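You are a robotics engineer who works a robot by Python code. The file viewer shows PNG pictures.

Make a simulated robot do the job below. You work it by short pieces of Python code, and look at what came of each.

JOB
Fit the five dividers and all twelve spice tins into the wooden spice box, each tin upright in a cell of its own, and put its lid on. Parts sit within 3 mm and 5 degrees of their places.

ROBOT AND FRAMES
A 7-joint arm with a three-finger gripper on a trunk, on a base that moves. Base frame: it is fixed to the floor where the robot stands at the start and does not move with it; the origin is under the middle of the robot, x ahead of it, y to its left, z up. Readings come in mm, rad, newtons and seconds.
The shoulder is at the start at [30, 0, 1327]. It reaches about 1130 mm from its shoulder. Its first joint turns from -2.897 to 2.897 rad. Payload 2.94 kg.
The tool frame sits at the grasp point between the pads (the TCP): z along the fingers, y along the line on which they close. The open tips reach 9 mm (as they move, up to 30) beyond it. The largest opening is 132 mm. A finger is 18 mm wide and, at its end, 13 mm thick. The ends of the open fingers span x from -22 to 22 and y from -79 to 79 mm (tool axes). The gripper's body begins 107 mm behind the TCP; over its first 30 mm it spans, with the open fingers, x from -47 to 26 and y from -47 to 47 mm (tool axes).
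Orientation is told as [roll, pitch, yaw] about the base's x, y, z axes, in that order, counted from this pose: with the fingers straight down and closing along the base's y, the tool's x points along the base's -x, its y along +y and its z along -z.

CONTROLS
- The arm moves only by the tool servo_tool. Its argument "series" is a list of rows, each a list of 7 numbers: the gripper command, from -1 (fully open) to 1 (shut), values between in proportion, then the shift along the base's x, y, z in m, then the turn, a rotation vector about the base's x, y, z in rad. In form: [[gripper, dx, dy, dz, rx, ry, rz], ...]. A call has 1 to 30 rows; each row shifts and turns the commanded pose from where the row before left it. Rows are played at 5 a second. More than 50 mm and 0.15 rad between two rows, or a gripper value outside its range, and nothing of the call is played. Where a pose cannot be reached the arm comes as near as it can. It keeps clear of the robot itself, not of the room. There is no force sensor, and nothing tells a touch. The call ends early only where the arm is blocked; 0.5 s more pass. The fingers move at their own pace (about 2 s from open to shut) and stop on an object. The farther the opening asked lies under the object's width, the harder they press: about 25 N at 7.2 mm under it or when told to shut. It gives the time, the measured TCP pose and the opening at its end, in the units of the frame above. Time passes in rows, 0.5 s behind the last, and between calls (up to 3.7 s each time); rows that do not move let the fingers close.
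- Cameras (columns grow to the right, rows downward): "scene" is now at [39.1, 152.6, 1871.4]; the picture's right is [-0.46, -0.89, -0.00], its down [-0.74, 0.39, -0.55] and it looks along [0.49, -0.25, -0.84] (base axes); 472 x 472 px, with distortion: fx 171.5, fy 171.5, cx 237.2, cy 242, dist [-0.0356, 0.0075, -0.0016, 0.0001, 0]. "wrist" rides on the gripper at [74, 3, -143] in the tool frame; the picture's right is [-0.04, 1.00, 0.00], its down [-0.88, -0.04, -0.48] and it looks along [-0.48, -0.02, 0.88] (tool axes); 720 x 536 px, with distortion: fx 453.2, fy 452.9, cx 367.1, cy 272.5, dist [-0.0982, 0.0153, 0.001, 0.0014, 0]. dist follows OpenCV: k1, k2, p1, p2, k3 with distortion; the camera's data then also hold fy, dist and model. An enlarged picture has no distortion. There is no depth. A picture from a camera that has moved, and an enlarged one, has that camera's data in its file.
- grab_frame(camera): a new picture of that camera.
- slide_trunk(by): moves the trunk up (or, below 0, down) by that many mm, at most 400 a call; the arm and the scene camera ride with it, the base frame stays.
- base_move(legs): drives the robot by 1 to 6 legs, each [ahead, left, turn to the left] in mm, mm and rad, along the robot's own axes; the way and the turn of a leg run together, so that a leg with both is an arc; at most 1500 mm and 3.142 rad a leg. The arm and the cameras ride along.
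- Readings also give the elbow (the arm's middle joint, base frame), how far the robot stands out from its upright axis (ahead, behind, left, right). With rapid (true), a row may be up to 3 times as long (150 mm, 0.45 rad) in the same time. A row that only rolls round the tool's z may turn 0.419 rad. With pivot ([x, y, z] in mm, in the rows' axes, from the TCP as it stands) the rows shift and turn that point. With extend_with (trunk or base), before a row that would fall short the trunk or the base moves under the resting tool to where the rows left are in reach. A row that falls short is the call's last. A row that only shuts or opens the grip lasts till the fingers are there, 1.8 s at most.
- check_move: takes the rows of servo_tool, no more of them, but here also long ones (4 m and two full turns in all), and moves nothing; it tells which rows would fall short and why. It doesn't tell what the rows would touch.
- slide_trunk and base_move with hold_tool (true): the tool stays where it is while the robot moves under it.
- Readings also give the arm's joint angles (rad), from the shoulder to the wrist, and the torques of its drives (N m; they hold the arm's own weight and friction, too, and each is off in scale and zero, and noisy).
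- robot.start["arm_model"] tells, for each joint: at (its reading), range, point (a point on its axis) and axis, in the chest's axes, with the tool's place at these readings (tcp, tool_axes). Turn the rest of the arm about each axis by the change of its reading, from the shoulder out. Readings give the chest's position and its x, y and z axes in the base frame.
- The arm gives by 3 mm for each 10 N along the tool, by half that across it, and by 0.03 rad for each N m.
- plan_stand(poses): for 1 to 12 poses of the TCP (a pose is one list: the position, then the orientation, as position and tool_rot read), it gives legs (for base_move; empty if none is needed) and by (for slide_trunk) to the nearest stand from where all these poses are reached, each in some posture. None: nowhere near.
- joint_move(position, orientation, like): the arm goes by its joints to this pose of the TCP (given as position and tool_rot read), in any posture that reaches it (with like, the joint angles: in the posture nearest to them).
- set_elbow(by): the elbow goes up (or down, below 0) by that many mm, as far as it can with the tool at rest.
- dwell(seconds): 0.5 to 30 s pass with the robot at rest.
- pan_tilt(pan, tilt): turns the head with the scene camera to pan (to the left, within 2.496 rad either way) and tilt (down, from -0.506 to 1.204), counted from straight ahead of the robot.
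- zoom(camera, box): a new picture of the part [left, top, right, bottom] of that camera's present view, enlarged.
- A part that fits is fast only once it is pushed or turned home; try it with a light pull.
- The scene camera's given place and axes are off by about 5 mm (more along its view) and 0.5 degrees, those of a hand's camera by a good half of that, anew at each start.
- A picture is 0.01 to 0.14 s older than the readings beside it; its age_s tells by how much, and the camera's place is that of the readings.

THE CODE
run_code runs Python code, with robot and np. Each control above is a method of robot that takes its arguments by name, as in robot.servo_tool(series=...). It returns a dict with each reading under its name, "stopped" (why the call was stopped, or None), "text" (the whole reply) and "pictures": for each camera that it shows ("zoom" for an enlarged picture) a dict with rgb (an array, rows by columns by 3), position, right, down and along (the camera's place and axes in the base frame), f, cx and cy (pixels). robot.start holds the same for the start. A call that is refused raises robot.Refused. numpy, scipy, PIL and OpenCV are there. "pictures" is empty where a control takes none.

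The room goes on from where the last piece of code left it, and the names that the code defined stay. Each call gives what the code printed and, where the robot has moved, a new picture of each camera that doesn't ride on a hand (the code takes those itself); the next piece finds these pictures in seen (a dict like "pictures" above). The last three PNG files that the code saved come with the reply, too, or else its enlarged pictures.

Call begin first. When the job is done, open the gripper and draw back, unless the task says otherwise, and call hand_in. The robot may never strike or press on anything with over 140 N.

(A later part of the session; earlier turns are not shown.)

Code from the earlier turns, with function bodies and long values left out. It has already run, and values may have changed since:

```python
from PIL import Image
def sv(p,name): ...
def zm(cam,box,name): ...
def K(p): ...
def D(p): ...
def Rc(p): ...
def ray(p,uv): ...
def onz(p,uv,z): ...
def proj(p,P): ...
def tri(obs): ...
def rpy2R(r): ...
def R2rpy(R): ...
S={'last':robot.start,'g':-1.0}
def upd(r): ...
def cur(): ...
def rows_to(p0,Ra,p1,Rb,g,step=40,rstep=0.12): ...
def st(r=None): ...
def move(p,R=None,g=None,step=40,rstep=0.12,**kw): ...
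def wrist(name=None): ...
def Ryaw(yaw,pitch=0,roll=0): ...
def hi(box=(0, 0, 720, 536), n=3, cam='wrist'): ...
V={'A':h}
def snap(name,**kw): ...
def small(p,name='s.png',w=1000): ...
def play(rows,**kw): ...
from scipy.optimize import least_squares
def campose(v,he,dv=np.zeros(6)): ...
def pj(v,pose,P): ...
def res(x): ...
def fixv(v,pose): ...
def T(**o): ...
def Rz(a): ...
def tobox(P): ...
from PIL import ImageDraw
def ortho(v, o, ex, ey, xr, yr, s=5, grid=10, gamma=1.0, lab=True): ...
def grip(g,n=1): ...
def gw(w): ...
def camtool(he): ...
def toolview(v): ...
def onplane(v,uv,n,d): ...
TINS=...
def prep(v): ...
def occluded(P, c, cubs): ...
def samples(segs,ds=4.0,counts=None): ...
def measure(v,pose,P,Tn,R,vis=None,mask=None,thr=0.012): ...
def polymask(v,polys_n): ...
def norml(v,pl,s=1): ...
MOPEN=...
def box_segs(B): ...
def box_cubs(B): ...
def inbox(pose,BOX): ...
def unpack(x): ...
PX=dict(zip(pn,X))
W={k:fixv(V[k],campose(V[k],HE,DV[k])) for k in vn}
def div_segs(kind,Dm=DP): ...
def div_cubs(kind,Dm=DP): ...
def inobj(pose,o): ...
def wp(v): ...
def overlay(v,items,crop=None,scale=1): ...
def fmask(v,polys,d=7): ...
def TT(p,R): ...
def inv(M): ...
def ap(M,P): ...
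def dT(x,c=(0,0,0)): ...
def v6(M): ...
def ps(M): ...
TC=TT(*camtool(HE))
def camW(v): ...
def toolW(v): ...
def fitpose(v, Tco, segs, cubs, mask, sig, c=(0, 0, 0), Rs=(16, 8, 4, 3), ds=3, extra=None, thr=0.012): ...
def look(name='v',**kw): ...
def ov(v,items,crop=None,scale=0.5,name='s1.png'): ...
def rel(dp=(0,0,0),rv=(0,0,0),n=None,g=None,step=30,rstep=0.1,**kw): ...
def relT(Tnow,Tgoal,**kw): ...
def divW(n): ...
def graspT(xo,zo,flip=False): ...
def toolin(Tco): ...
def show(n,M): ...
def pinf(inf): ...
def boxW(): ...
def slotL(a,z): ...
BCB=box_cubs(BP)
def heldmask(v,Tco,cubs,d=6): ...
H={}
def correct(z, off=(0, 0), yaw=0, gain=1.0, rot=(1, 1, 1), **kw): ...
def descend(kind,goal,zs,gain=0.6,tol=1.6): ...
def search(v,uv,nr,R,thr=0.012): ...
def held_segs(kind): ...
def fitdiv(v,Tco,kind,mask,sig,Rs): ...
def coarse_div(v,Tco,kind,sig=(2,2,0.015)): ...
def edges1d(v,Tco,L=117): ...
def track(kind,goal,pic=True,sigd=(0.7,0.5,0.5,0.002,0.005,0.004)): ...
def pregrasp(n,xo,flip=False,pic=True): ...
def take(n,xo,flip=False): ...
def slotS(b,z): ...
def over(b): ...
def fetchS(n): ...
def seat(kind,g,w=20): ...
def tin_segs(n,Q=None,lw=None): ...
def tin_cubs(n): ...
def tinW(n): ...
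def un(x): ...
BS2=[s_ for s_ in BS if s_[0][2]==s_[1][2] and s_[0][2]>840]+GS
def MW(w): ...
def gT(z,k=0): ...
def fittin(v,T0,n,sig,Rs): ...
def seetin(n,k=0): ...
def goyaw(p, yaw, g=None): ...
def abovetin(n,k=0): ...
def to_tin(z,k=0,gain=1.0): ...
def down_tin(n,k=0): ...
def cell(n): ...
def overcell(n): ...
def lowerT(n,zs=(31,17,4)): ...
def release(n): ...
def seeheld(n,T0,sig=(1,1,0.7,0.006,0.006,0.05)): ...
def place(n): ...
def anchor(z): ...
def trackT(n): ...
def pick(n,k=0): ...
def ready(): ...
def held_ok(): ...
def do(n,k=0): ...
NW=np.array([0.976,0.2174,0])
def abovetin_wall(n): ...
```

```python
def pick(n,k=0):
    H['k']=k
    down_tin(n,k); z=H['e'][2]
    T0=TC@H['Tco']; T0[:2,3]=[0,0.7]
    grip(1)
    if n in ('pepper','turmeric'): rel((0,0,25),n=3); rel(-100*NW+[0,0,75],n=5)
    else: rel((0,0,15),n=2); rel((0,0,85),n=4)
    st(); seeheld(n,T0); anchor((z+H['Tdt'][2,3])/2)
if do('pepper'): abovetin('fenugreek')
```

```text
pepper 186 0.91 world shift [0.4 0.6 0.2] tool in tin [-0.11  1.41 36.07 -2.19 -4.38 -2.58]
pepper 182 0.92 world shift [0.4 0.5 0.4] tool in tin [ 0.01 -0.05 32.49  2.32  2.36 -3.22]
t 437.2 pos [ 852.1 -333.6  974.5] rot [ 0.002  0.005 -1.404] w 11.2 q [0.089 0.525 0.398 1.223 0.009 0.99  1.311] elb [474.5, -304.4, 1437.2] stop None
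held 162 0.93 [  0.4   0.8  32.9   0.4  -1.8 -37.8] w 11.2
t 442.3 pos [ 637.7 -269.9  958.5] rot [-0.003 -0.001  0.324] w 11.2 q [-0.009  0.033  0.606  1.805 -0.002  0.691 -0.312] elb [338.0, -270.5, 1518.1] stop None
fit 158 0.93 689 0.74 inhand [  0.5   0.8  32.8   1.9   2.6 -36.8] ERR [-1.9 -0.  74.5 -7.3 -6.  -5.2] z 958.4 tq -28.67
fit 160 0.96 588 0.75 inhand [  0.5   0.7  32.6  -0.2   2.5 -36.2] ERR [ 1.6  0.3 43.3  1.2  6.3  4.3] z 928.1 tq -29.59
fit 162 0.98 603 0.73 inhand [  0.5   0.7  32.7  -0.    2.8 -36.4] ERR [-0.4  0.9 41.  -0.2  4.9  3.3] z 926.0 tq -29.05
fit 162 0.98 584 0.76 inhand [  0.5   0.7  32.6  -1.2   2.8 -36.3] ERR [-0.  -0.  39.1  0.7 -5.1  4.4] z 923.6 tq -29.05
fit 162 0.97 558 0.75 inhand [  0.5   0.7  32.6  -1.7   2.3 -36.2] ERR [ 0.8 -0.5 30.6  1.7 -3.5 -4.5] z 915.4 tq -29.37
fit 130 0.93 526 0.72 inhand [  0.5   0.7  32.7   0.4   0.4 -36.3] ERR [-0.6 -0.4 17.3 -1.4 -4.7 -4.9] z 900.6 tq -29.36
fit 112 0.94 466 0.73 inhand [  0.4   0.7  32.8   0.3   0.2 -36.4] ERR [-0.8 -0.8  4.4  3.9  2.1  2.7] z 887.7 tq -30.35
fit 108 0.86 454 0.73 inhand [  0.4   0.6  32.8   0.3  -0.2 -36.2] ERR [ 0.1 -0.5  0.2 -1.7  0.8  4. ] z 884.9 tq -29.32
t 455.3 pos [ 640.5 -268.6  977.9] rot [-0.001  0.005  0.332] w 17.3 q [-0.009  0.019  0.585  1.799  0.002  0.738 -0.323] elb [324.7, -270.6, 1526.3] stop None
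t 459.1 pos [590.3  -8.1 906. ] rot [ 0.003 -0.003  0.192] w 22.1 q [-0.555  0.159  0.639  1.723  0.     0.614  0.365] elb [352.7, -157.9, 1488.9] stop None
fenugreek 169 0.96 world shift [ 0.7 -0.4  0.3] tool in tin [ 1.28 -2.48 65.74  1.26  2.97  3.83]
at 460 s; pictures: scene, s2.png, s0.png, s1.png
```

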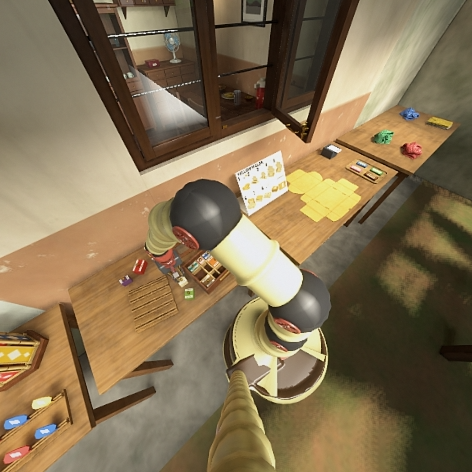

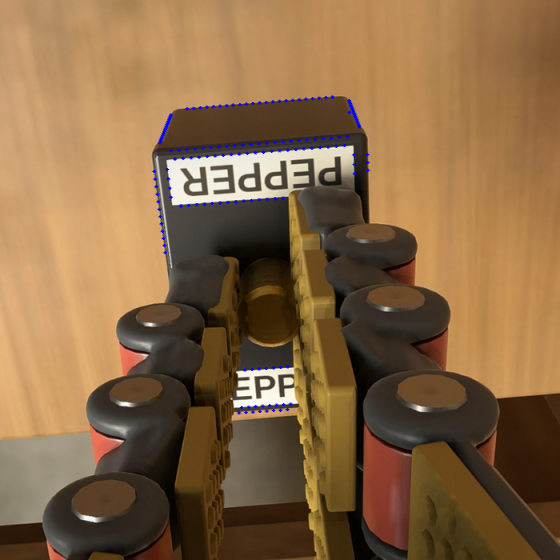

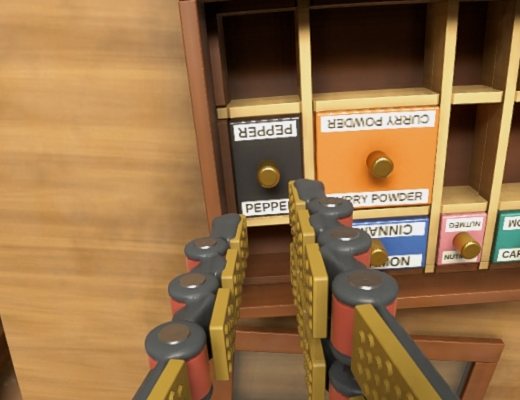

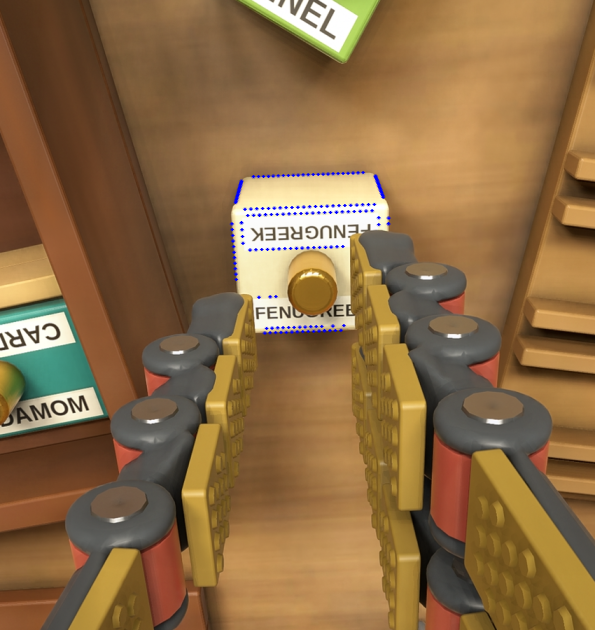

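```python
if do('fenugreek'): abovetin('fennel')
```

```text
fenugreek 141 0.9 world shift [-0.3 -0.5  0.6] tool in tin [ 0.24 -1.26 38.66  0.4   3.23 -0.24]
fenugreek 138 0.91 world shift [ 0.1 -0.5 -0.6] tool in tin [-0.11  0.75 32.84 -0.32 -7.27 -5.26]
t 465.7 pos [591.2  -3.6 971.3] rot [-0.004 -0.009  0.181] w 11.0 q [-0.564  0.082  0.574  1.731 -0.012  0.744  0.391] elb [320.4, -173.8, 1514.8] stop None
held 108 0.88 [ 1.1  0.8 32.6 -2.4  0.7 18.3] w 11.0
t 469.0 pos [ 692.5 -250.   959.4] rot [-0.005  0.002  0.385] w 11.0 q [-0.047  0.154  0.567  1.665 -0.007  0.752 -0.333] elb [374.3, -265.9, 1503.9] stop None
fit 64 0.84 642 0.71 inhand [ 0.4  0.7 33.   0.6  1.2 11.5] ERR [ 0.5 -1.2 74.7 -5.5  1.2 12.4] z 959.2 tq -33.77
fit 81 0.77 479 0.72 inhand [ 0.4  0.7 32.9 -0.1  1.9  8.7] ERR [-0.9 -1.2 43.3  0.7 -7.8 -2.3] z 927.9 tq -32.93
fit 96 0.71 488 0.77 inhand [ 0.7  1.  32.7 -0.5  5.  -6.5] ERR [ -1.4   0.6  41.4 -11.4  -3.9   5.6] z 925.0 tq -33.01
fit 79 0.75 478 0.72 inhand [ 0.4  0.7 33.   0.3 -0.  10.7] ERR [ 1.  -0.6 38.6  5.9 -2.4 -4.4] z 923.2 tq -33.36
fit 100 0.71 482 0.68 inhand [ 0.7  1.  32.7 -0.5  5.6 -5.4] ERR [-0.6  0.3 39.9  2.5  4.5  9.5] z 923.5 tq -33.87
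fit 98 0.69 474 0.72 inhand [ 0.7  1.  32.7 -0.5  5.2 -5.5] ERR [ 0.1  0.  39.6  7.   2.2 12. ] z 923.8 tq -33.69
fit 106 0.79 440 0.7 inhand [ 0.7  0.9 32.8 -0.3  4.4 -4.5] ERR [ 0.6  0.1 31.  -0.2 -0.4  1.6] z 916.2 tq -32.95
fit 74 0.72 435 0.83 inhand [ 0.4  0.7 33.   0.5  1.6  7.1] ERR [-0.1 -0.9 17.6  0.1 -0.3 -9.7] z 902.0 tq -34.14
fit 58 0.66 370 0.81 inhand [ 0.4  0.8 32.9  0.3  1.2  6.4] ERR [ 0.6 -0.1  3.1 -1.1 -1.8 -9.2] z 888.6 tq -33.98
fit 55 0.65 372 0.77 inhand [ 0.4  0.8 32.9  0.1  1.   6.4] ERR [-0.2  0.1  0.6 -4.3 -1.1 -2.2] z 884.8 tq -34.86
fit 54 0.74 383 0.79 inhand [ 0.4  0.8 32.9  0.2  0.8  5.7] ERR [-0.6  0.1 -0.2 -1.5 -3.8  0.8] z 884.2 tq -31.73
t 485.1 pos [ 691.9 -249.   976.1] rot [-0.002  0.006  0.368] w 16.9 q [-0.049  0.134  0.552  1.667 -0.003  0.789 -0.316] elb [365.0, -264.4, 1507.6] stop None
t 488.4 pos [506.6 -16.8 907.3] rot [-0.002  0.003 -0.356] w 21.9 q [-0.641  0.007  0.689  1.901  0.003  0.543  0.995] elb [302.9, -172.5, 1509.7] stop None
fennel 182 0.92 world shift [-0.9  0.4 -0.2] tool in tin [-1.49  0.16 67.66 -1.1  -2.28 -0.52]
at 489 s; pictures: scene, s2.png, s0.png, s1.png
```

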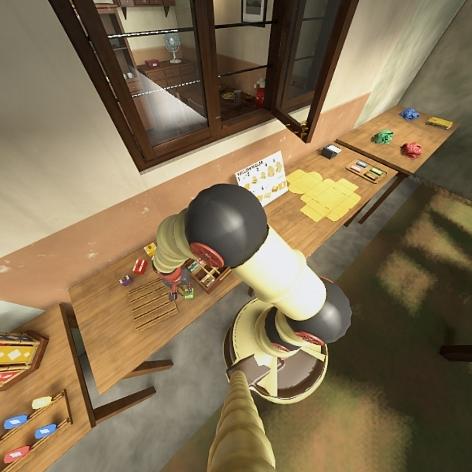

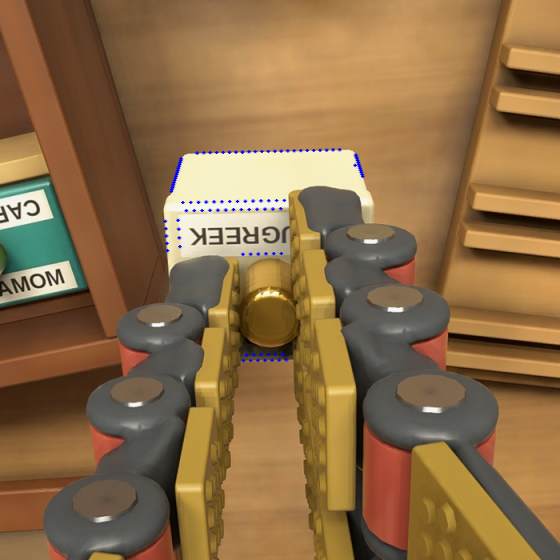

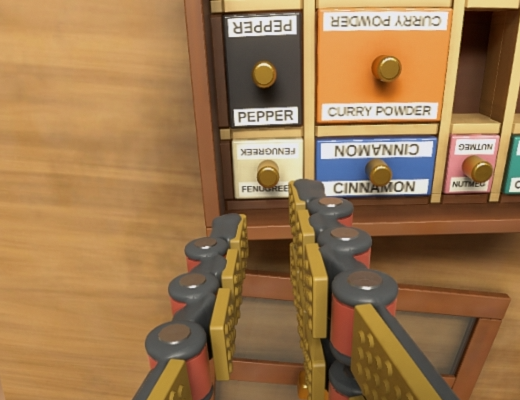

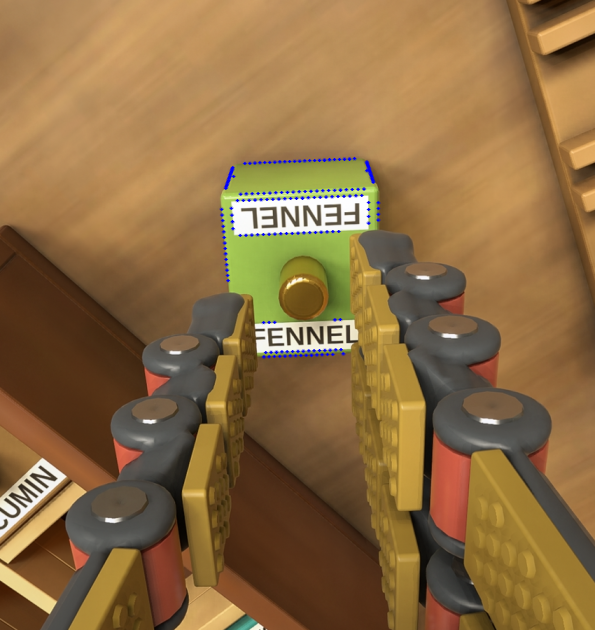

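```python
if do('fennel'): abovetin('mustard')
```

```text
fennel 162 0.91 world shift [ 0.5  0.4 -0.7] tool in tin [ 0.67  0.14 36.26 -0.23 -3.11 -1.36]
fennel 158 0.93 world shift [ 0.3  1.  -1. ] tool in tin [-0.39  0.01 32.63  0.16 -2.33 -1.36]
t 494.5 pos [507.8 -16.9 974.5] rot [ 0.     0.    -0.347] w 11.0 q [-0.637 -0.077  0.611  1.916  0.003  0.688  0.981] elb [269.8, -196.4, 1536.4] stop None
held 142 0.96 [  0.4   0.7  32.7  -1.2   5.3 -58.7] w 11.0
t 498.5 pos [ 581.9 -292.4  960.4] rot [ 0.    -0.005  0.309] w 11.0 q [ 0.045 -0.089  0.634  1.946  0.009  0.644 -0.361] elb [293.8, -282.3, 1536.0] stop None
fit 142 0.95 777 0.79 inhand [  0.4   0.8  32.6  -0.9   6.3 -60.6] ERR [-0.4 -0.5 75.3  3.4 -4.9  6.8] z 960.2 tq -23.05
fit 142 0.96 613 0.87 inhand [  0.4   0.7  32.6  -0.7   5.  -60.5] ERR [-0.3  1.  43.9 -6.4  4.1 -2.4] z 928.3 tq -23.94
fit 135 0.91 586 0.87 inhand [  0.4   0.8  32.6  -1.6   5.  -61.4] ERR [-0.3  0.5 41.  -0.5 -1.  -1.5] z 926.0 tq -23.1
fit 142 0.85 577 0.86 inhand [  0.3   0.7  32.7  -0.3   1.8 -62.9] ERR [-0.1  0.7 31.  -2.7 -3.8  0. ] z 916.1 tq -23.7
fit 94 0.97 565 0.84 inhand [  0.3   0.7  32.9   0.9   1.  -62.6] ERR [-0.7  0.1 17.3 -4.2 -5.3 -0.1] z 903.2 tq -23.78
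fit 83 0.87 524 0.86 inhand [  0.2   0.7  32.9  -0.1   1.7 -57. ] ERR [ 0.1 -0.4  3.4  4.   4.9 -6. ] z 887.2 tq -26.71
fit 81 0.75 507 0.86 inhand [  0.4   0.6  32.7  -0.1   0.1 -52.1] ERR [ -0.   -0.7   0.1  -3.6  -1.6 -11. ] z 884.3 tq -25.55
t 511.1 pos [ 581.3 -292.2  977.6] rot [-0.001  0.002  0.299] w 17.4 q [ 0.045 -0.103  0.609  1.943  0.     0.689 -0.346] elb [286.7, -279.7, 1537.2] stop None
t 516.2 pos [778.   77.6 907.5] rot [ 0.    -0.003  0.86 ] w 22.3 q [-0.517  0.627  0.424  1.168  0.003  0.913 -0.346] elb [461.6, -103.6, 1398.2] stop None
mustard 176 0.96 world shift [ 0.5 -1.  -0.2] tool in tin [-1.76 -0.56 67.49 -0.1  -7.49  5.81]
at 517 s; pictures: scene, s2.png, s0.png, s1.png
```

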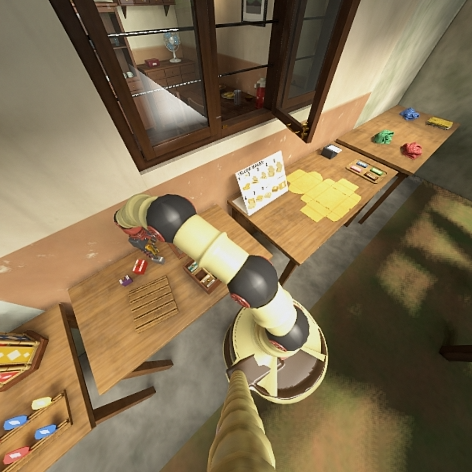

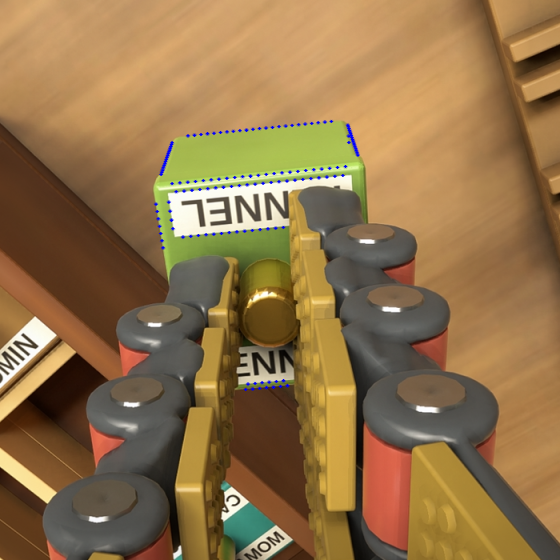

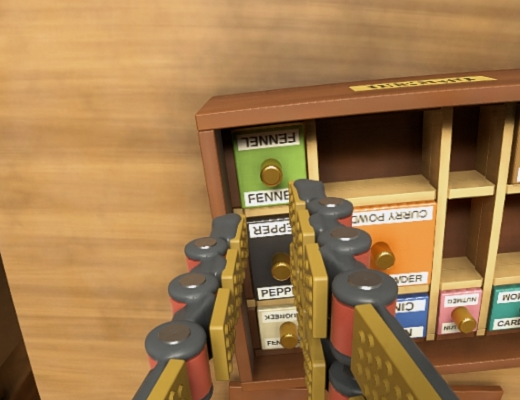

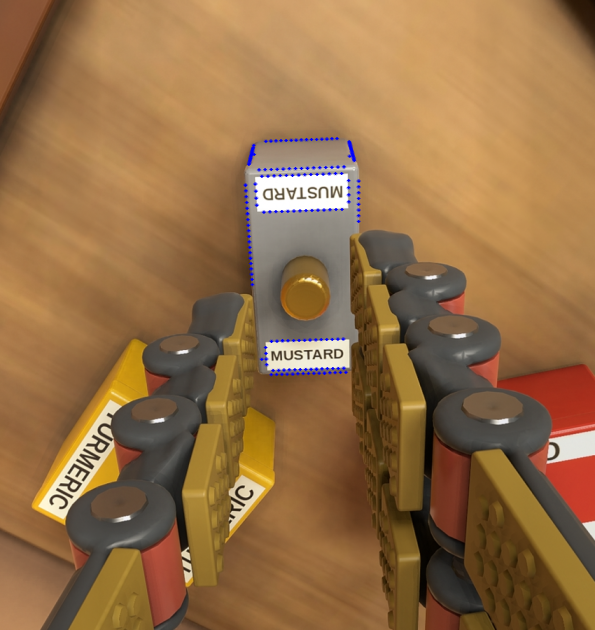

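```python
if do('mustard'): abovetin_wall('turmeric')
```

```text
mustard 158 0.89 world shift [ 0.4  0.1 -0.7] tool in tin [-0.55 -0.76 37.16 -0.91  4.34 -3.34]
mustard 157 0.92 world shift [ 1.  -0.5  0.7] tool in tin [ 0.58  0.13 33.11  1.14 -3.7  -4.33]
t 522.5 pos [777.4  79.  972. ] rot [0.004 0.005 0.851] w 11.4 q [-0.52   0.578  0.379  1.161  0.002  1.021 -0.333] elb [447.6, -112.8, 1423.6] stop None
held 133 0.86 [  0.4   0.6  32.6   3.2   4.9 -13.4] w 11.4
t 525.8 pos [ 593.5 -152.3  960.8] rot [0.003 0.001 0.352] w 11.4 q [-0.269 -0.03   0.625  1.869  0.005  0.674 -0.087] elb [307.5, -233.7, 1527.4] stop None
fit 131 0.9 913 0.79 inhand [  0.5   0.6  32.6   1.1   4.7 -10.9] ERR [-1.  -0.1 76.3  3.2  3.3  1.7] z 961.1 tq -25.97
fit 135 0.86 826 0.76 inhand [  0.5   0.7  32.5   1.5   5.1 -12.1] ERR [ 0.1 -0.  43.   2.3  4.3  2.6] z 927.2 tq -27.49
fit 134 0.88 818 0.76 inhand [  0.5   0.6  32.5   1.1   5.1 -11.9] ERR [ 1.   0.3 39.9  1.3 -6.8  2.4] z 924.2 tq -26.91
fit 135 0.87 825 0.76 inhand [  0.5   0.7  32.6   1.5   5.2 -12. ] ERR [ 0.   0.  40.1 -5.4  1.  -6.3] z 924.4 tq -26.63
fit 134 0.76 775 0.78 inhand [  0.5   0.6  32.5   0.8   4.3 -11.4] ERR [ 0.3  0.6 30.3  0.2 -4.6  1.9] z 913.4 tq -27.19
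fit 112 0.8 733 0.82 inhand [  0.4   0.8  32.8   0.9   1.1 -14.4] ERR [-0.2  0.7 17.1  5.7  0.2  4.7] z 901.2 tq -26.9
fit 92 0.79 678 0.85 inhand [  0.3   0.7  32.9  -0.1   0.5 -13.1] ERR [ 0.1 -0.3  3.1 -0.4 -3.2 -4.7] z 887.7 tq -26.83
fit 83 0.77 671 0.86 inhand [  0.3   0.5  33.    0.1   0.9 -13.9] ERR [-0.7  0.3  0.2 -0.5  2.   1. ] z 884.7 tq -26.6
t 539.4 pos [ 596.1 -152.9  975.1] rot [-0.004 -0.002  0.349] w 16.6 q [-0.272 -0.044  0.606  1.866 -0.002  0.707 -0.075] elb [300.6, -235.9, 1531.8] stop None
every row is in reach
t 546.3 pos [862.1  98.7 908.4] rot [ 0.005 -0.001 -1.371] w 22.0 q [-0.49   0.888  0.281  0.866 -0.002  1.093  1.861] elb [512.0, -89.6, 1332.8] stop None
turmeric 237 0.98 world shift [-0.6  1.8 -0.6] tool in tin [-0.3  -2.05 68.17  5.17 -2.67 -4.79]
at 547 s; pictures: scene, s2.png, s0.png, s1.png
```

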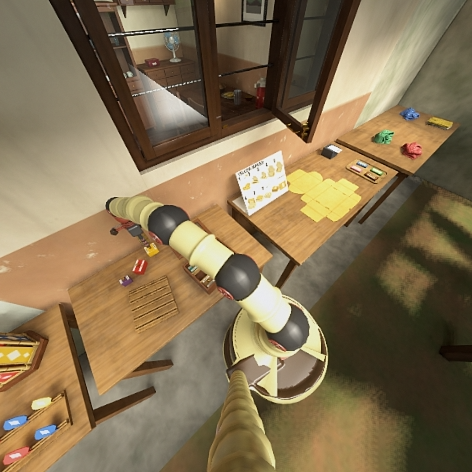

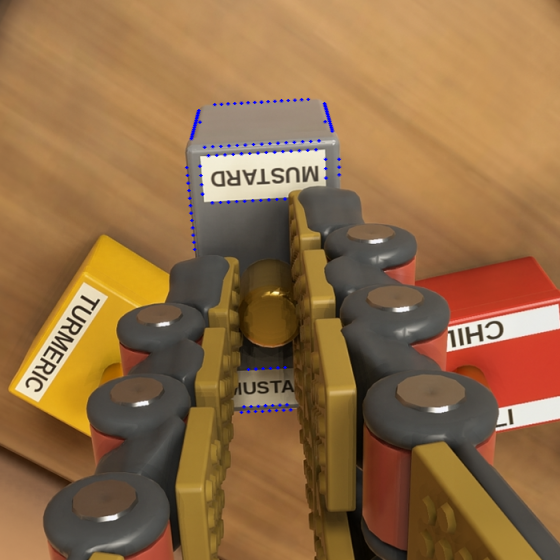

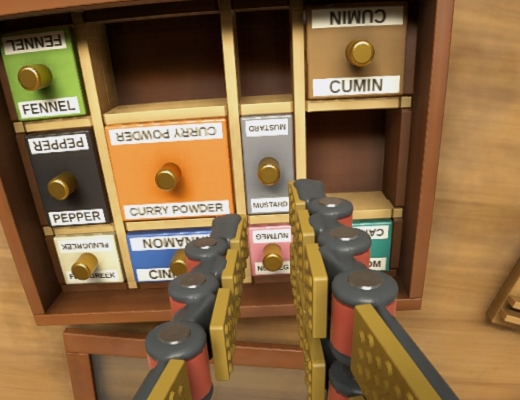

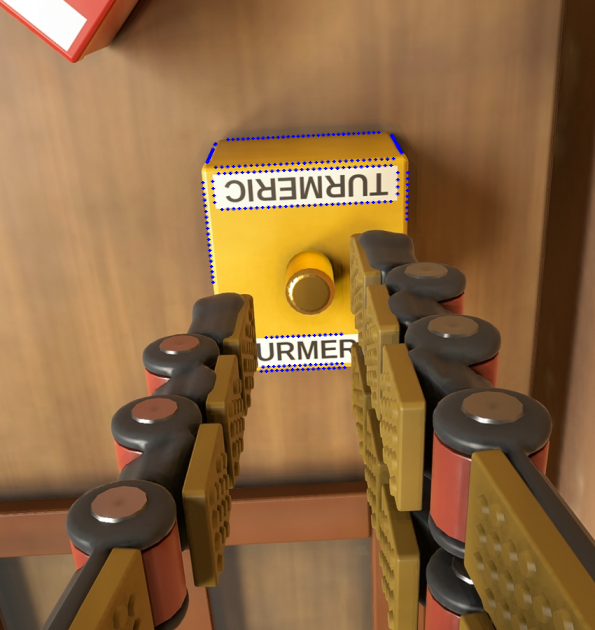

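```python
if do('turmeric'): abovetin('chilli')
```

```text
turmeric 209 0.9 world shift [ 1.1  2.1 -1. ] tool in tin [-0.87 -0.22 36.6  -1.33  1.7   3.43]
turmeric 208 0.92 world shift [ 0.2  1.6 -0.7] tool in tin [-0.16  0.03 32.53 -2.85  1.92  2.43]
t 554.5 pos [767.4  79.5 975.3] rot [-0.003  0.004 -1.362] w 11.1 q [-0.527  0.541  0.394  1.19   0.005  1.007  1.885] elb [439.5, -114.5, 1435.3] stop None
held 197 0.92 [ 0.3  0.7 32.5 -2.4 -0.4  1.5] w 11.1
t 559.5 pos [ 577.7 -107.1  959.9] rot [-0.003  0.001  0.367] w 11.1 q [-0.382 -0.033  0.628  1.868 -0.003  0.675  0.019] elb [301.2, -218.4, 1529.1] stop None
fit 199 0.95 815 0.73 inhand [ 0.4  0.8 32.2 -0.2  4.5  1. ] ERR [-0.5 -0.6 77.3  0.5  7.   3.8] z 960.3 tq -26.26
fit 199 0.91 685 0.73 inhand [ 0.4  0.8 32.2 -0.9  4.3  1.1] ERR [ 0.3  0.7 43.4  6.7 -0.1  5.5] z 926.4 tq -26.16
fit 185 0.97 673 0.71 inhand [ 0.4  0.8 32.2 -0.4  4.2  0.8] ERR [-0.2  0.5 38.7 -1.  -5.   5.6] z 922.2 tq -26.09
fit 199 0.97 668 0.67 inhand [ 0.4  0.8 32.2 -0.5  3.8  0.9] ERR [ 0.6  0.2 30.9 -1.6 -4.6 -2.6] z 913.5 tq -26.39
fit 163 0.98 632 0.71 inhand [ 0.4  0.8 32.2 -0.4  1.6  0.6] ERR [-0.2  0.2 18.  -1.2 -6.9 -2.1] z 901.3 tq -27.13
fit 148 0.99 547 0.77 inhand [ 0.4  0.7 32.2 -0.1  1.4  1.1] ERR [ 0.8  0.5  2.9  4.   1.9 -3.2] z 886.3 tq -27.98
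fit 136 0.93 556 0.75 inhand [ 0.4  0.6 32.3  0.4  0.3  1.1] ERR [-0.8 -0.4  0.6  2.7  2.6  6.7] z 884.5 tq -25.3
fit 137 0.94 559 0.75 inhand [ 0.4  0.7 32.3  0.4  0.7  1. ] ERR [-0.7 -0.3  0.6  3.1  3.2  7.1] z 884.4 tq -23.56
t 573.7 pos [ 578.8 -107.   976.2] rot [-0.001  0.003  0.366] w 17.0 q [-0.382 -0.047  0.611  1.868 -0.002  0.71   0.017] elb [294.1, -219.7, 1530.5] stop None
t 578.4 pos [777.1 177.9 909.6] rot [-0.005 -0.001  1.048] w 22.1 q [-0.635  0.784  0.346  0.977 -0.005  1.026 -0.408] elb [465.7, -50.8, 1356.7] stop None
chilli 264 0.93 world shift [ 1.1 -1.8 -1. ] tool in tin [-4.47  1.7  69.24 -6.7  -3.52  5.19]
at 579 s; pictures: scene, s2.png, s0.png, s1.png
```

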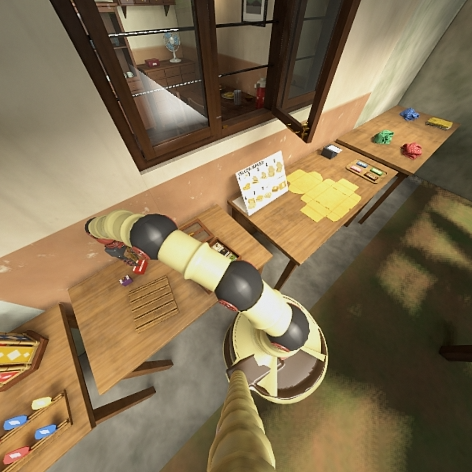

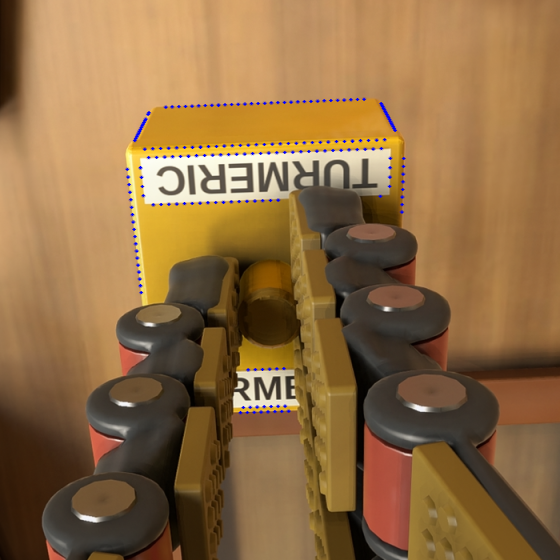

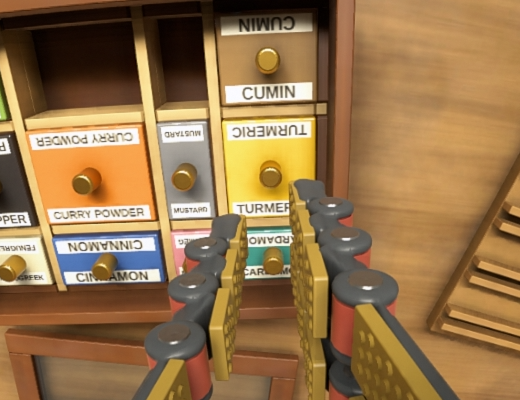

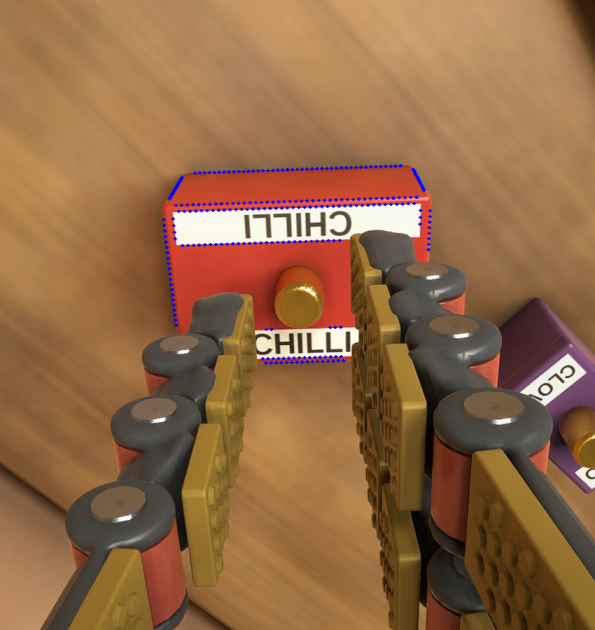

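```python
if do('chilli'): abovetin('clove')
```

```text
chilli 244 0.89 world shift [ 0.5  0.8 -0.9] tool in tin [-0.14 -0.85 35.86  2.29 -1.69 -3.93]
chilli 233 0.88 world shift [-0.  -0.9 -1.1] tool in tin [ 0.12  0.06 31.86  1.8  -1.54 -4.07]
t 584.7 pos [780.9 181.5 971.9] rot [0.003 0.004 1.047] w 11.4 q [-0.634  0.757  0.291  0.949  0.003  1.141 -0.415] elb [459.3, -56.6, 1379.4] stop None
held 232 0.95 [  0.2   0.8  31.8   4.7   1.4 -33.7] w 11.4
t 589.3 pos [ 559.4 -231.9  960.2] rot [ 0.006 -0.002  0.326] w 11.4 q [-0.099 -0.14   0.658  1.984  0.014  0.635 -0.237] elb [275.5, -262.7, 1533.2] stop None
fit 233 0.95 779 0.83 inhand [  0.3   0.8  31.6   0.1   4.1 -34.9] ERR [ 0.4 -1.7 76.5  8.7 -0.9 -2.3] z 960.7 tq -22.27
fit 232 0.97 703 0.82 inhand [  0.3   0.8  31.5   1.6   1.9 -34.6] ERR [ 1.7 -0.9 41.9  1.9 -4.3 -1.9] z 926.0 tq -22.56
fit 234 0.97 693 0.81 inhand [  0.4   0.7  31.4   0.9   2.4 -34.6] ERR [ 0.1 -0.2 40.2  2.2 -3.7 -1.9] z 923.8 tq -22.78
fit 213 0.95 666 0.8 inhand [  0.4   0.7  31.3   0.   -0.2 -34.4] ERR [-0.1 -0.1 30.6 -2.8  0.6 -2.1] z 913.6 tq -24.37
fit 178 0.97 626 0.83 inhand [  0.3   0.8  31.5   0.2   1.3 -35.2] ERR [ 0.6  0.6 16.4 -4.8 -0.1 -1.2] z 900.2 tq -23.13
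fit 146 0.83 596 0.81 inhand [  0.3   0.8  31.5   0.1   1.1 -34.4] ERR [ 0.4 -0.3  3.6  0.3 -5.4  7. ] z 887.4 tq -24.31
fit 136 0.75 593 0.83 inhand [  0.3   0.6  31.4   0.6   0.9 -33. ] ERR [ 0.4 -0.7  0.3 -0.9 -3.8 -3.2] z 883.5 tq -24.08
t 602.3 pos [ 558.3 -230.1  977.1] rot [-0.003  0.     0.327] w 17.4 q [-0.112 -0.161  0.634  1.991 -0.005  0.674 -0.211] elb [265.6, -263.7, 1543.2] stop None
t 606.7 pos [728.3 261.8 904.7] rot [ 0.007  0.001 -1.323] w 22.5 q [-0.757  0.841  0.319  0.913 -0.002  1.054  2.082] elb [445.1, -6.8, 1343.5] stop None
clove 172 0.85 world shift [-0.2  2.4  0. ] tool in tin [ 2.34 -3.66 64.32  6.96 -0.2   7.63]
at 607 s; pictures: scene, s2.png, s0.png, s1.png
```

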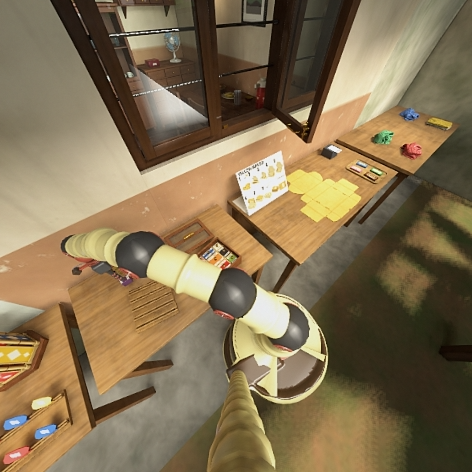

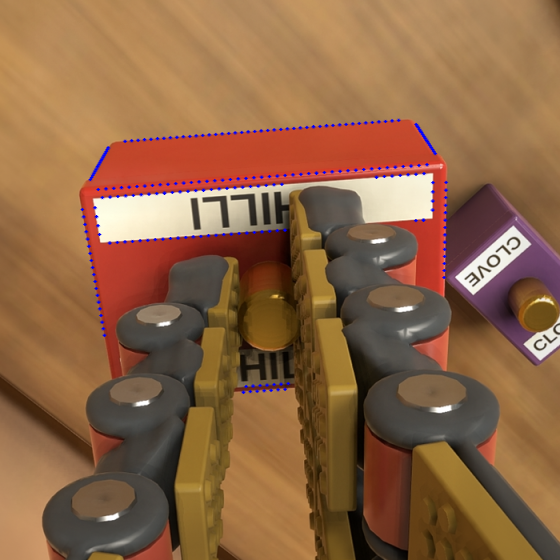

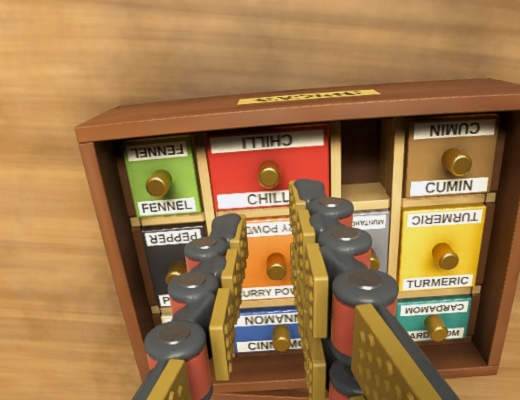

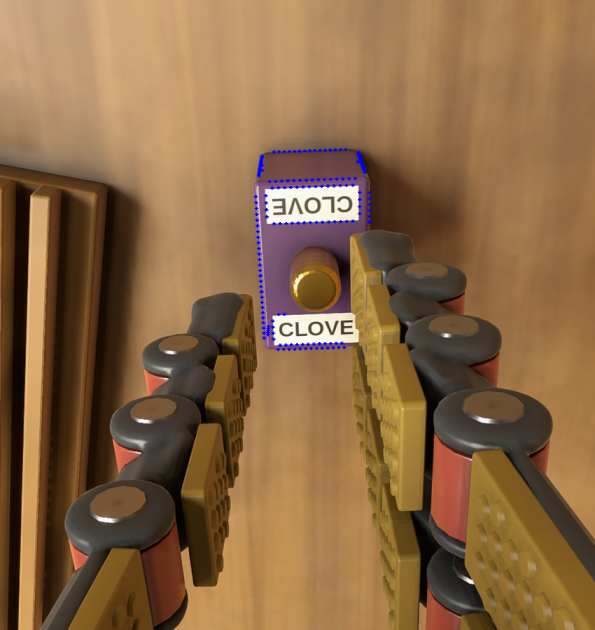

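```python
if do('clove'):
    grip(-1); move([640,-175,1030],Ryaw(0.36,pitch=0.2)); v=look('full'); Image.fromarray(v['rgb']).save('full.jpg',quality=92)
```

```text
clove 137 0.86 world shift [-1.   1.5 -0.7] tool in tin [-2.   -0.09 37.94 -4.94  3.41 -3.09]
clove 134 0.85 world shift [-0.5  1.7 -0.5] tool in tin [-0.14 -1.79 33.24  3.97  0.9  -1.99]
clove 133 0.86 world shift [-0.2  2.  -0.2] tool in tin [ 1.05 -0.47 31.7   4.65  1.76 -4.12]
clove 135 0.84 world shift [-0.8  1.1 -0.8] tool in tin [ 0.37 -0.45 32.56 -2.57 -4.89 -3.22]
t 616.0 pos [732.5 265.4 970.4] rot [ 0.001  0.001 -1.332] w 11.1 q [-0.757  0.815  0.264  0.881  0.002  1.173  2.089] elb [437.3, -13.9, 1365.4] stop None
held 108 0.99 [  0.2   0.7  32.6   2.8   2.9 -18.5] w 11.1
t 621.5 pos [ 539.4 -173.9  957.2] rot [ 0.    -0.001  0.339] w 11.1 q [-0.257 -0.157  0.667  2.007  0.005  0.62  -0.087] elb [266.8, -245.2, 1539.0] stop None
fit 109 0.9 832 0.75 inhand [  0.3   0.5  32.3   0.3   4.9 -17.2] ERR [ 1.7  0.6 72.7  1.2 -1.9 -5.1] z 957.5 tq -19.67
fit 105 0.82 722 0.81 inhand [  0.2   0.7  32.4  -0.4   2.9 -15.8] ERR [ 1.   0.5 44.8  4.3  0.6  2.9] z 928.4 tq -21.46
fit 109 0.68 691 0.76 inhand [  0.2   0.6  32.4  -0.1   2.5 -16.5] ERR [-0.3  0.7 40.3  1.5 -0.7  3.2] z 923.3 tq -22.02
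fit 110 0.66 687 0.76 inhand [  0.2   0.6  32.4   0.2   2.7 -16.7] ERR [-0.3  0.6 40.3  1.5 -0.5  3.4] z 923.3 tq -21.06
fit 108 0.81 699 0.76 inhand [  0.2   0.7  32.4  -0.6   2.7 -15.6] ERR [ 0.8  0.3 39.9 -2.5 -1.6 -3.2] z 923.2 tq -21.17
fit 109 0.76 689 0.77 inhand [  0.2   0.7  32.4  -0.2   2.8 -16.1] ERR [-0.   0.1 40.3 -2.5 -1.1 -2.6] z 924.9 tq -21.44
fit 111 0.77 682 0.8 inhand [  0.3   0.6  32.4  -0.4   4.3 -15. ] ERR [ 0.1 -0.5 30.5 -6.   1.  -4.5] z 914.6 tq -22.14
fit 82 0.89 642 0.83 inhand [  0.2   0.6  32.5   0.2   0.1 -21.5] ERR [ 0.3  0.9 17.7  0.9 -8.1 11.5] z 902.1 tq -21.96
fit 49 0.9 617 0.87 inhand [  0.1   0.6  32.5   0.   -0.6 -16.6] ERR [-0.5 -0.   3.3  6.5 -5.6 -2.2] z 888.3 tq -21.01
fit 44 0.82 609 0.86 inhand [  0.1   0.5  32.5   0.   -0.5 -20.2] ERR [-0.4 -0.4  0.  -0.1  0.6  1.7] z 884.6 tq -22.08
t 637.3 pos [ 535.5 -176.3  977.4] rot [0.    0.003 0.345] w 16.8 q [-0.255 -0.183  0.635  2.016  0.002  0.675 -0.093] elb [254.7, -247.6, 1541.7] stop None
at 641 s; pictures: scene, s2.png, s1.png, s0.png
```

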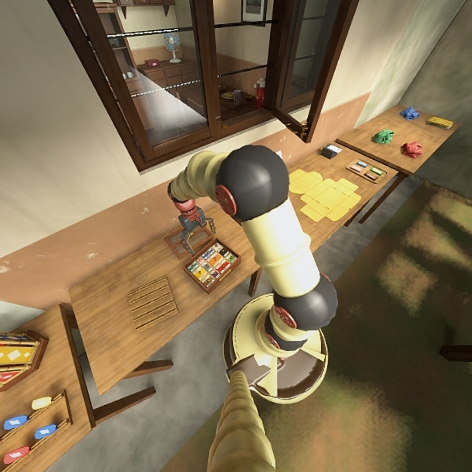

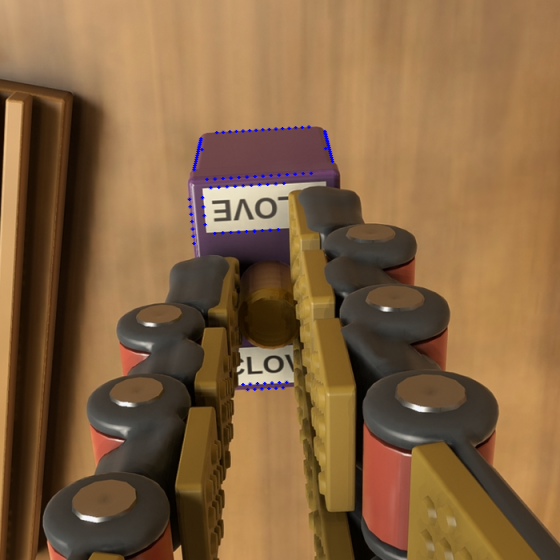

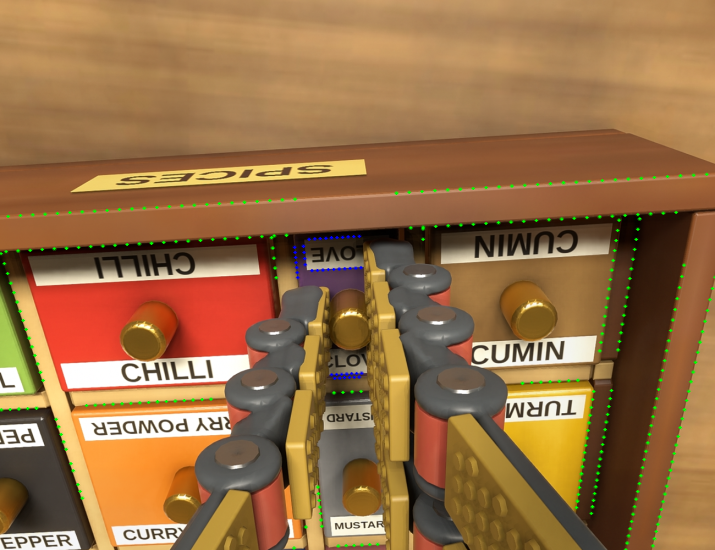

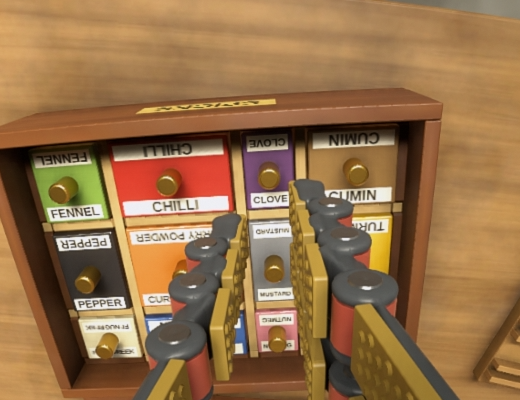

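View /workdir/runs/start0/full.jpg

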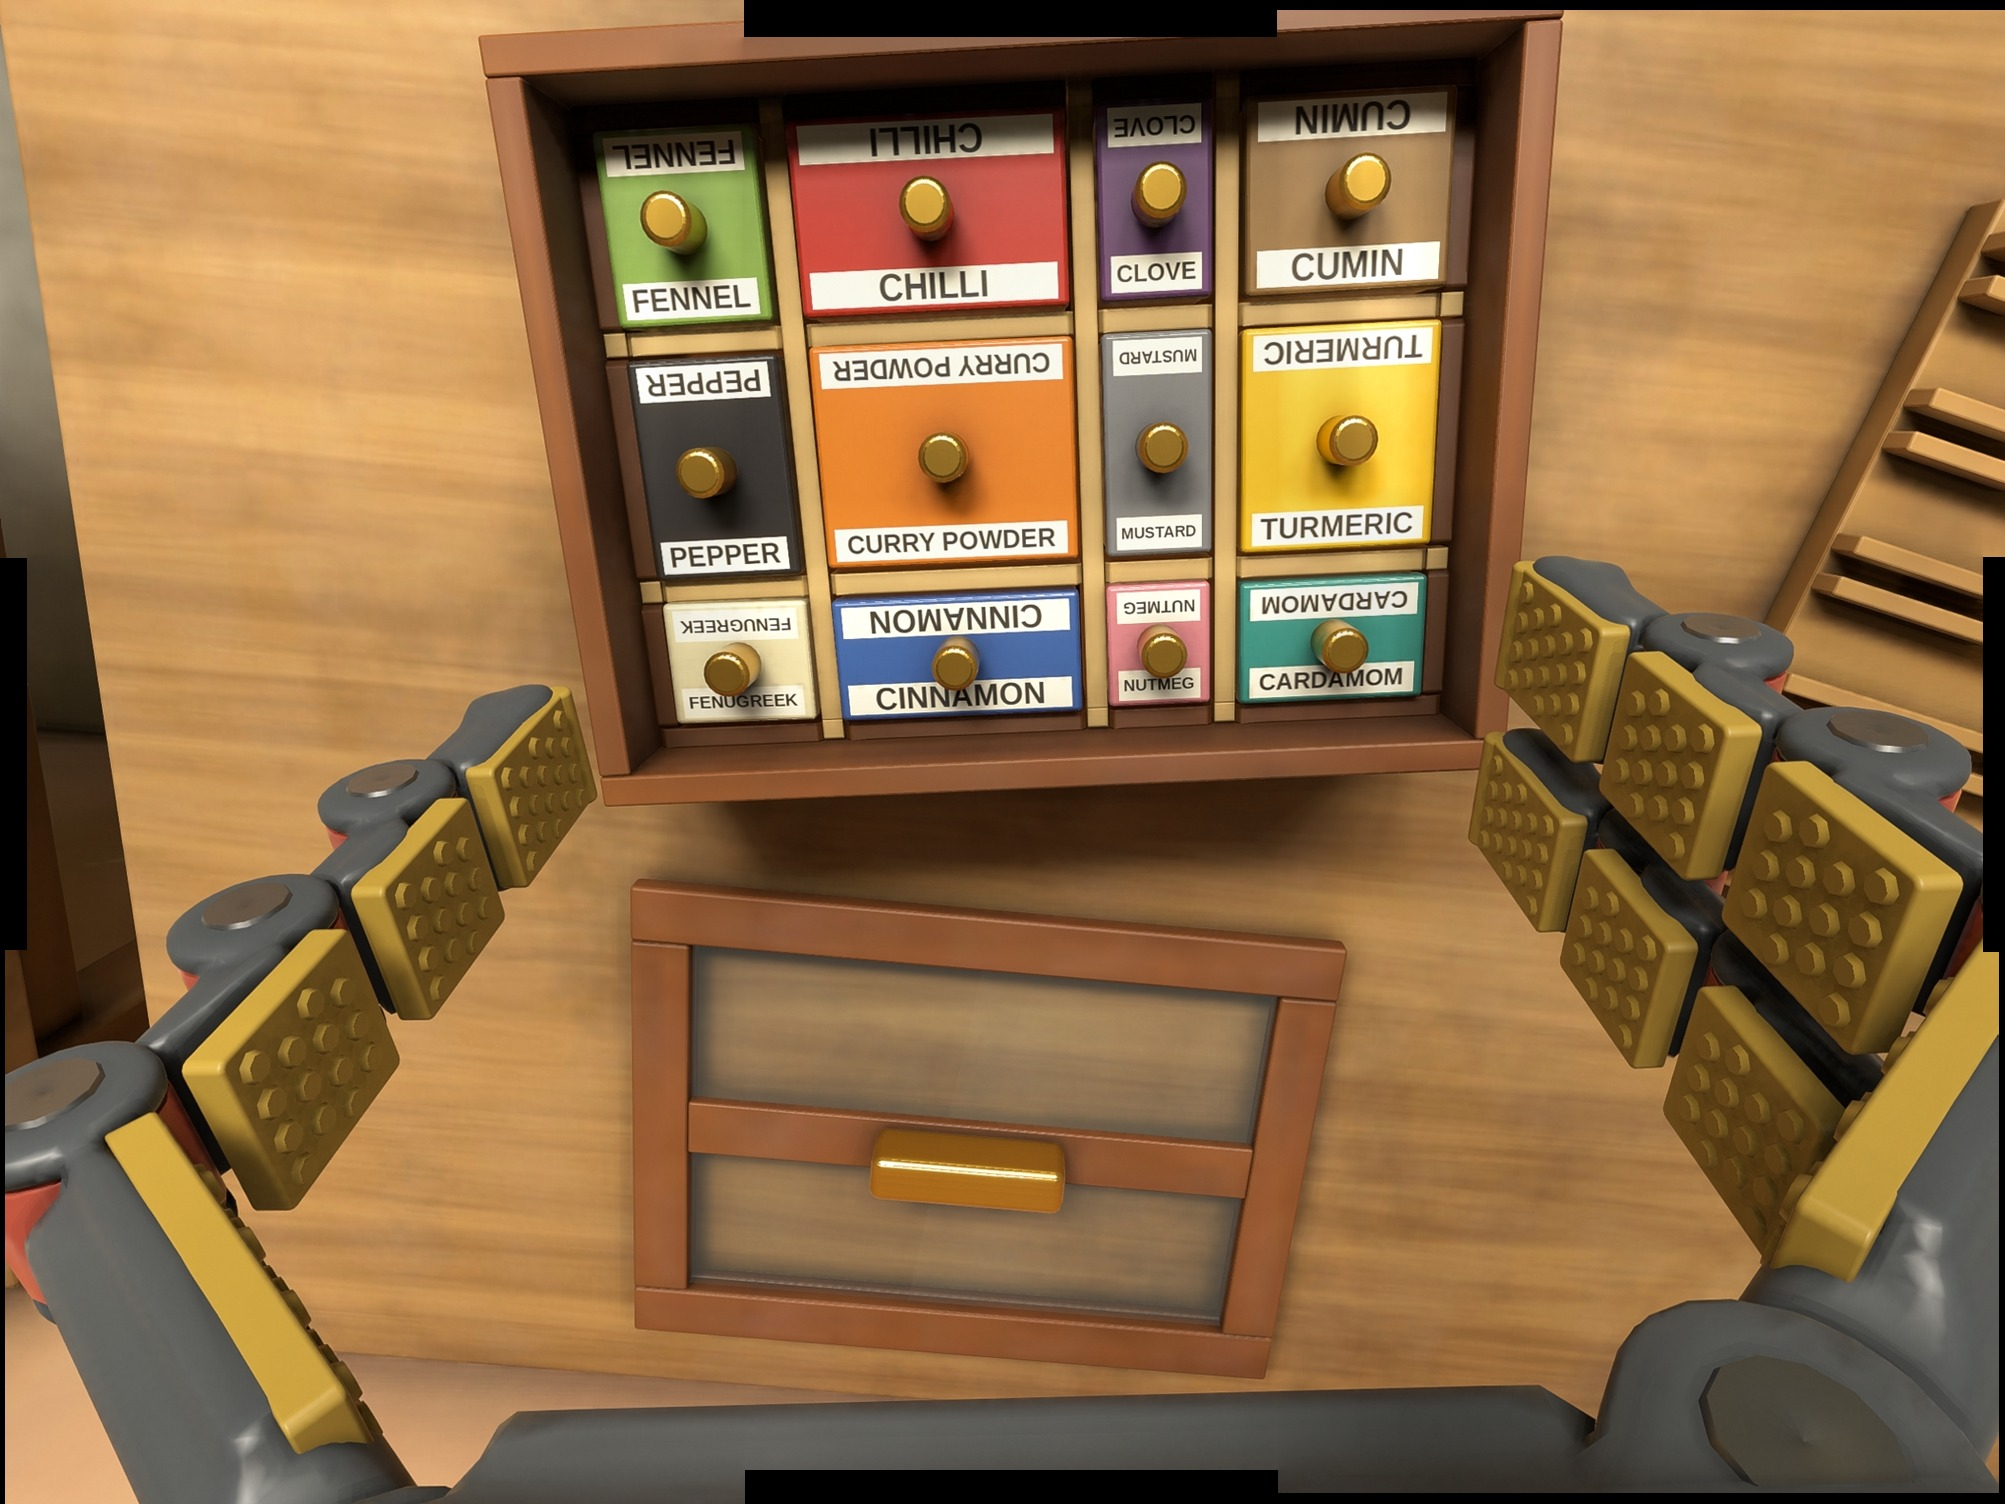

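```python
v=V['full']; occ=BCB+H['occ']+H['tins']
Tcb,infb=fitpose(v,inv(camW(v))@boxW(),BS2,occ,fmask(v,MOPEN),[3,3,3,0.005,0.005,0.008],c=(0,0,860),Rs=(20,10,5,3)); pinf(infb)
W['full']=fixv(v,ps(boxW()@inv(Tcb)))
for n in TINS:
    Tco,inf=fitpose(v,Tcb@cell(n),[s_ for s_ in tin_segs(n) if s_[0][2]>-1],tin_cubs(n),None,[1.5,1.5,3,0.01,0.01,0.03],Rs=(7,4,3),ds=1.5); print(n,inf['inl'],np.round(inf['x']*[1,1,1,57.3,57.3,57.3],1))
LP=dict(ox=95.5,oy=126.5,ix=75.5,iy=106.5,bar=10.0)
def lid_segs(Q):
    s=[]
    for e in (-1,1):
        s+=[((e*Q['ox'],-Q['oy']+3,0),(e*Q['ox'],Q['oy']-3,0)),((-Q['ox']+3,e*Q['oy'],0),(Q['ox']-3,e*Q['oy'],0))]
        s+=[((e*Q['ix'],-Q['iy']+3,0),(e*Q['ix'],Q['iy']-3,0))]
        for f in (-1,1):
            s+=[((f*(Q['bar']+3),e*Q['iy'],0),(f*(Q['ix']-3),e*Q['iy'],0)),((e*Q['bar'],f*45,0),(e*Q['bar'],f*(Q['iy']-3),0))]
    return s
LC=[((-9,-33,0.3),(9,33,24))]
a,b=PX['lidFR'],PX['lidFL']; ly=(b-a)/np.linalg.norm(b-a); lyaw=np.arctan2(-ly[0],ly[1]); c=(a+b)/2-95.5*Rz(lyaw)[:,0]
lq=list(LP); lcnt=samples(lid_segs(LP))[2]; x=np.r_[c[:2],813,lyaw,[LP[k] for k in lq]]
for R in (12,6,3):
    Q=dict(zip(lq,x[4:])); P,Tn,_=samples(lid_segs(Q),counts=lcnt); MS=[]
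    for k in ['A','C','D','F','G','H','full']:
        pose=inobj(wp(W[k]),x[:4]); MS.append((k,measure(V[k],pose,P,Tn,R,~occluded(P,pose[0],LC),fmask(V[k],MOPEN))))
    def res5(x):
        P=samples(lid_segs(dict(zip(lq,x[4:]))),counts=lcnt)[0]
        return np.concatenate([((pj(V[k],inobj(wp(W[k]),x[:4]),P[i])-q)*nr).sum(1) for k,(i,q,nr) in MS])
    s=least_squares(res5,x,loss='soft_l1',f_scale=0.7,x_scale='jac'); x=s.x; print(R,len(s.fun),np.median(abs(s.fun)))
print(x); LID=x[:4].copy(); LP=dict(zip(lq,x[4:]))
def lidW(): return TT(LID[:3],Rz(LID[3]))
L_=lidW()
M=Image.new('RGB',(1500,1000))
for i,(k,yy) in enumerate((('E',None),('B',None),('D',None))):
    u=proj(W[k],L_[:3,3]+[0,0,10]).astype(int); M.paste(Image.fromarray(V[k]['rgb'][u[1]-62:u[1]+63,u[0]-125:u[0]+125]).resize((750,375),Image.LANCZOS),((i%2)*750,(i//2)*375)); print(k,u-[125,62])
u=proj(W['E'],ap(L_,[0,126,0])).astype(int); M.paste(Image.fromarray(V['E']['rgb'][u[1]-100:u[1]+100,u[0]-140:u[0]+110]).resize((750,600),Image.LANCZOS),(750,375)); print(u-[140,100])
M.save('o1.jpg',quality=92)
```

```text
{'n': 1332, 'nvis': 1462, 'med': 0.42, 'inl': 0.88, 'x': array([ 0.2459,  0.7397,  1.4994, -0.0004,  0.0013,  0.0021])}
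cumin 0.95 [-0.5  0.4 -1.2 -0.9  0.6  0.3]
cinnamon 0.99 [ 0.1 -0.5  1.  -0.   0.4 -0.2]
nutmeg 0.72 [-2.1 -1.2  9.4  0.1 -0.2 -0.1]
cardamom 0.99 [ 0.3 -0.3  0.3  0.1  0.1  0.1]
curry 0.88 [-0.5  0.8  8.  -0.2 -0.2 -0.2]
pepper 0.9 [ 0.1 -0.2  0.5  0.4 -0.1  0.1]
fennel 0.96 [-0.2 -0.4  0.1 -0.3  0.1  0.2]
fenugreek 0.79 [-1.4  0.7  2.  -0.2  0.  -0.8]
mustard 0.92 [-0.3 -0.6  9.1  0.3  0.  -0.1]
turmeric 0.93 [-0.2 -0.4  1.  -0.1  0.   0.1]
chilli 0.92 [-0.3 -0.1  1.  -0.2 -0.7 -0.2]
clove 0.99 [-0.8 -0.   0.6  0.2 -0.3 -0. ]
12 2138 0.5068523412924207
6 2145 0.4831054074696661
3 2128 0.45033673001864294
[ 855.3178 -129.5416  813.3465    0.2232   95.5064  126.6015   75.4387  106.0723   10.7903]
E [ 338 1099]
B [ 287 1085]
D [ 841 1168]
[ 564 1012]
at 641 s; pictures: none, as the robot has not moved
```

View /workdir/runs/start0/o1.jpg

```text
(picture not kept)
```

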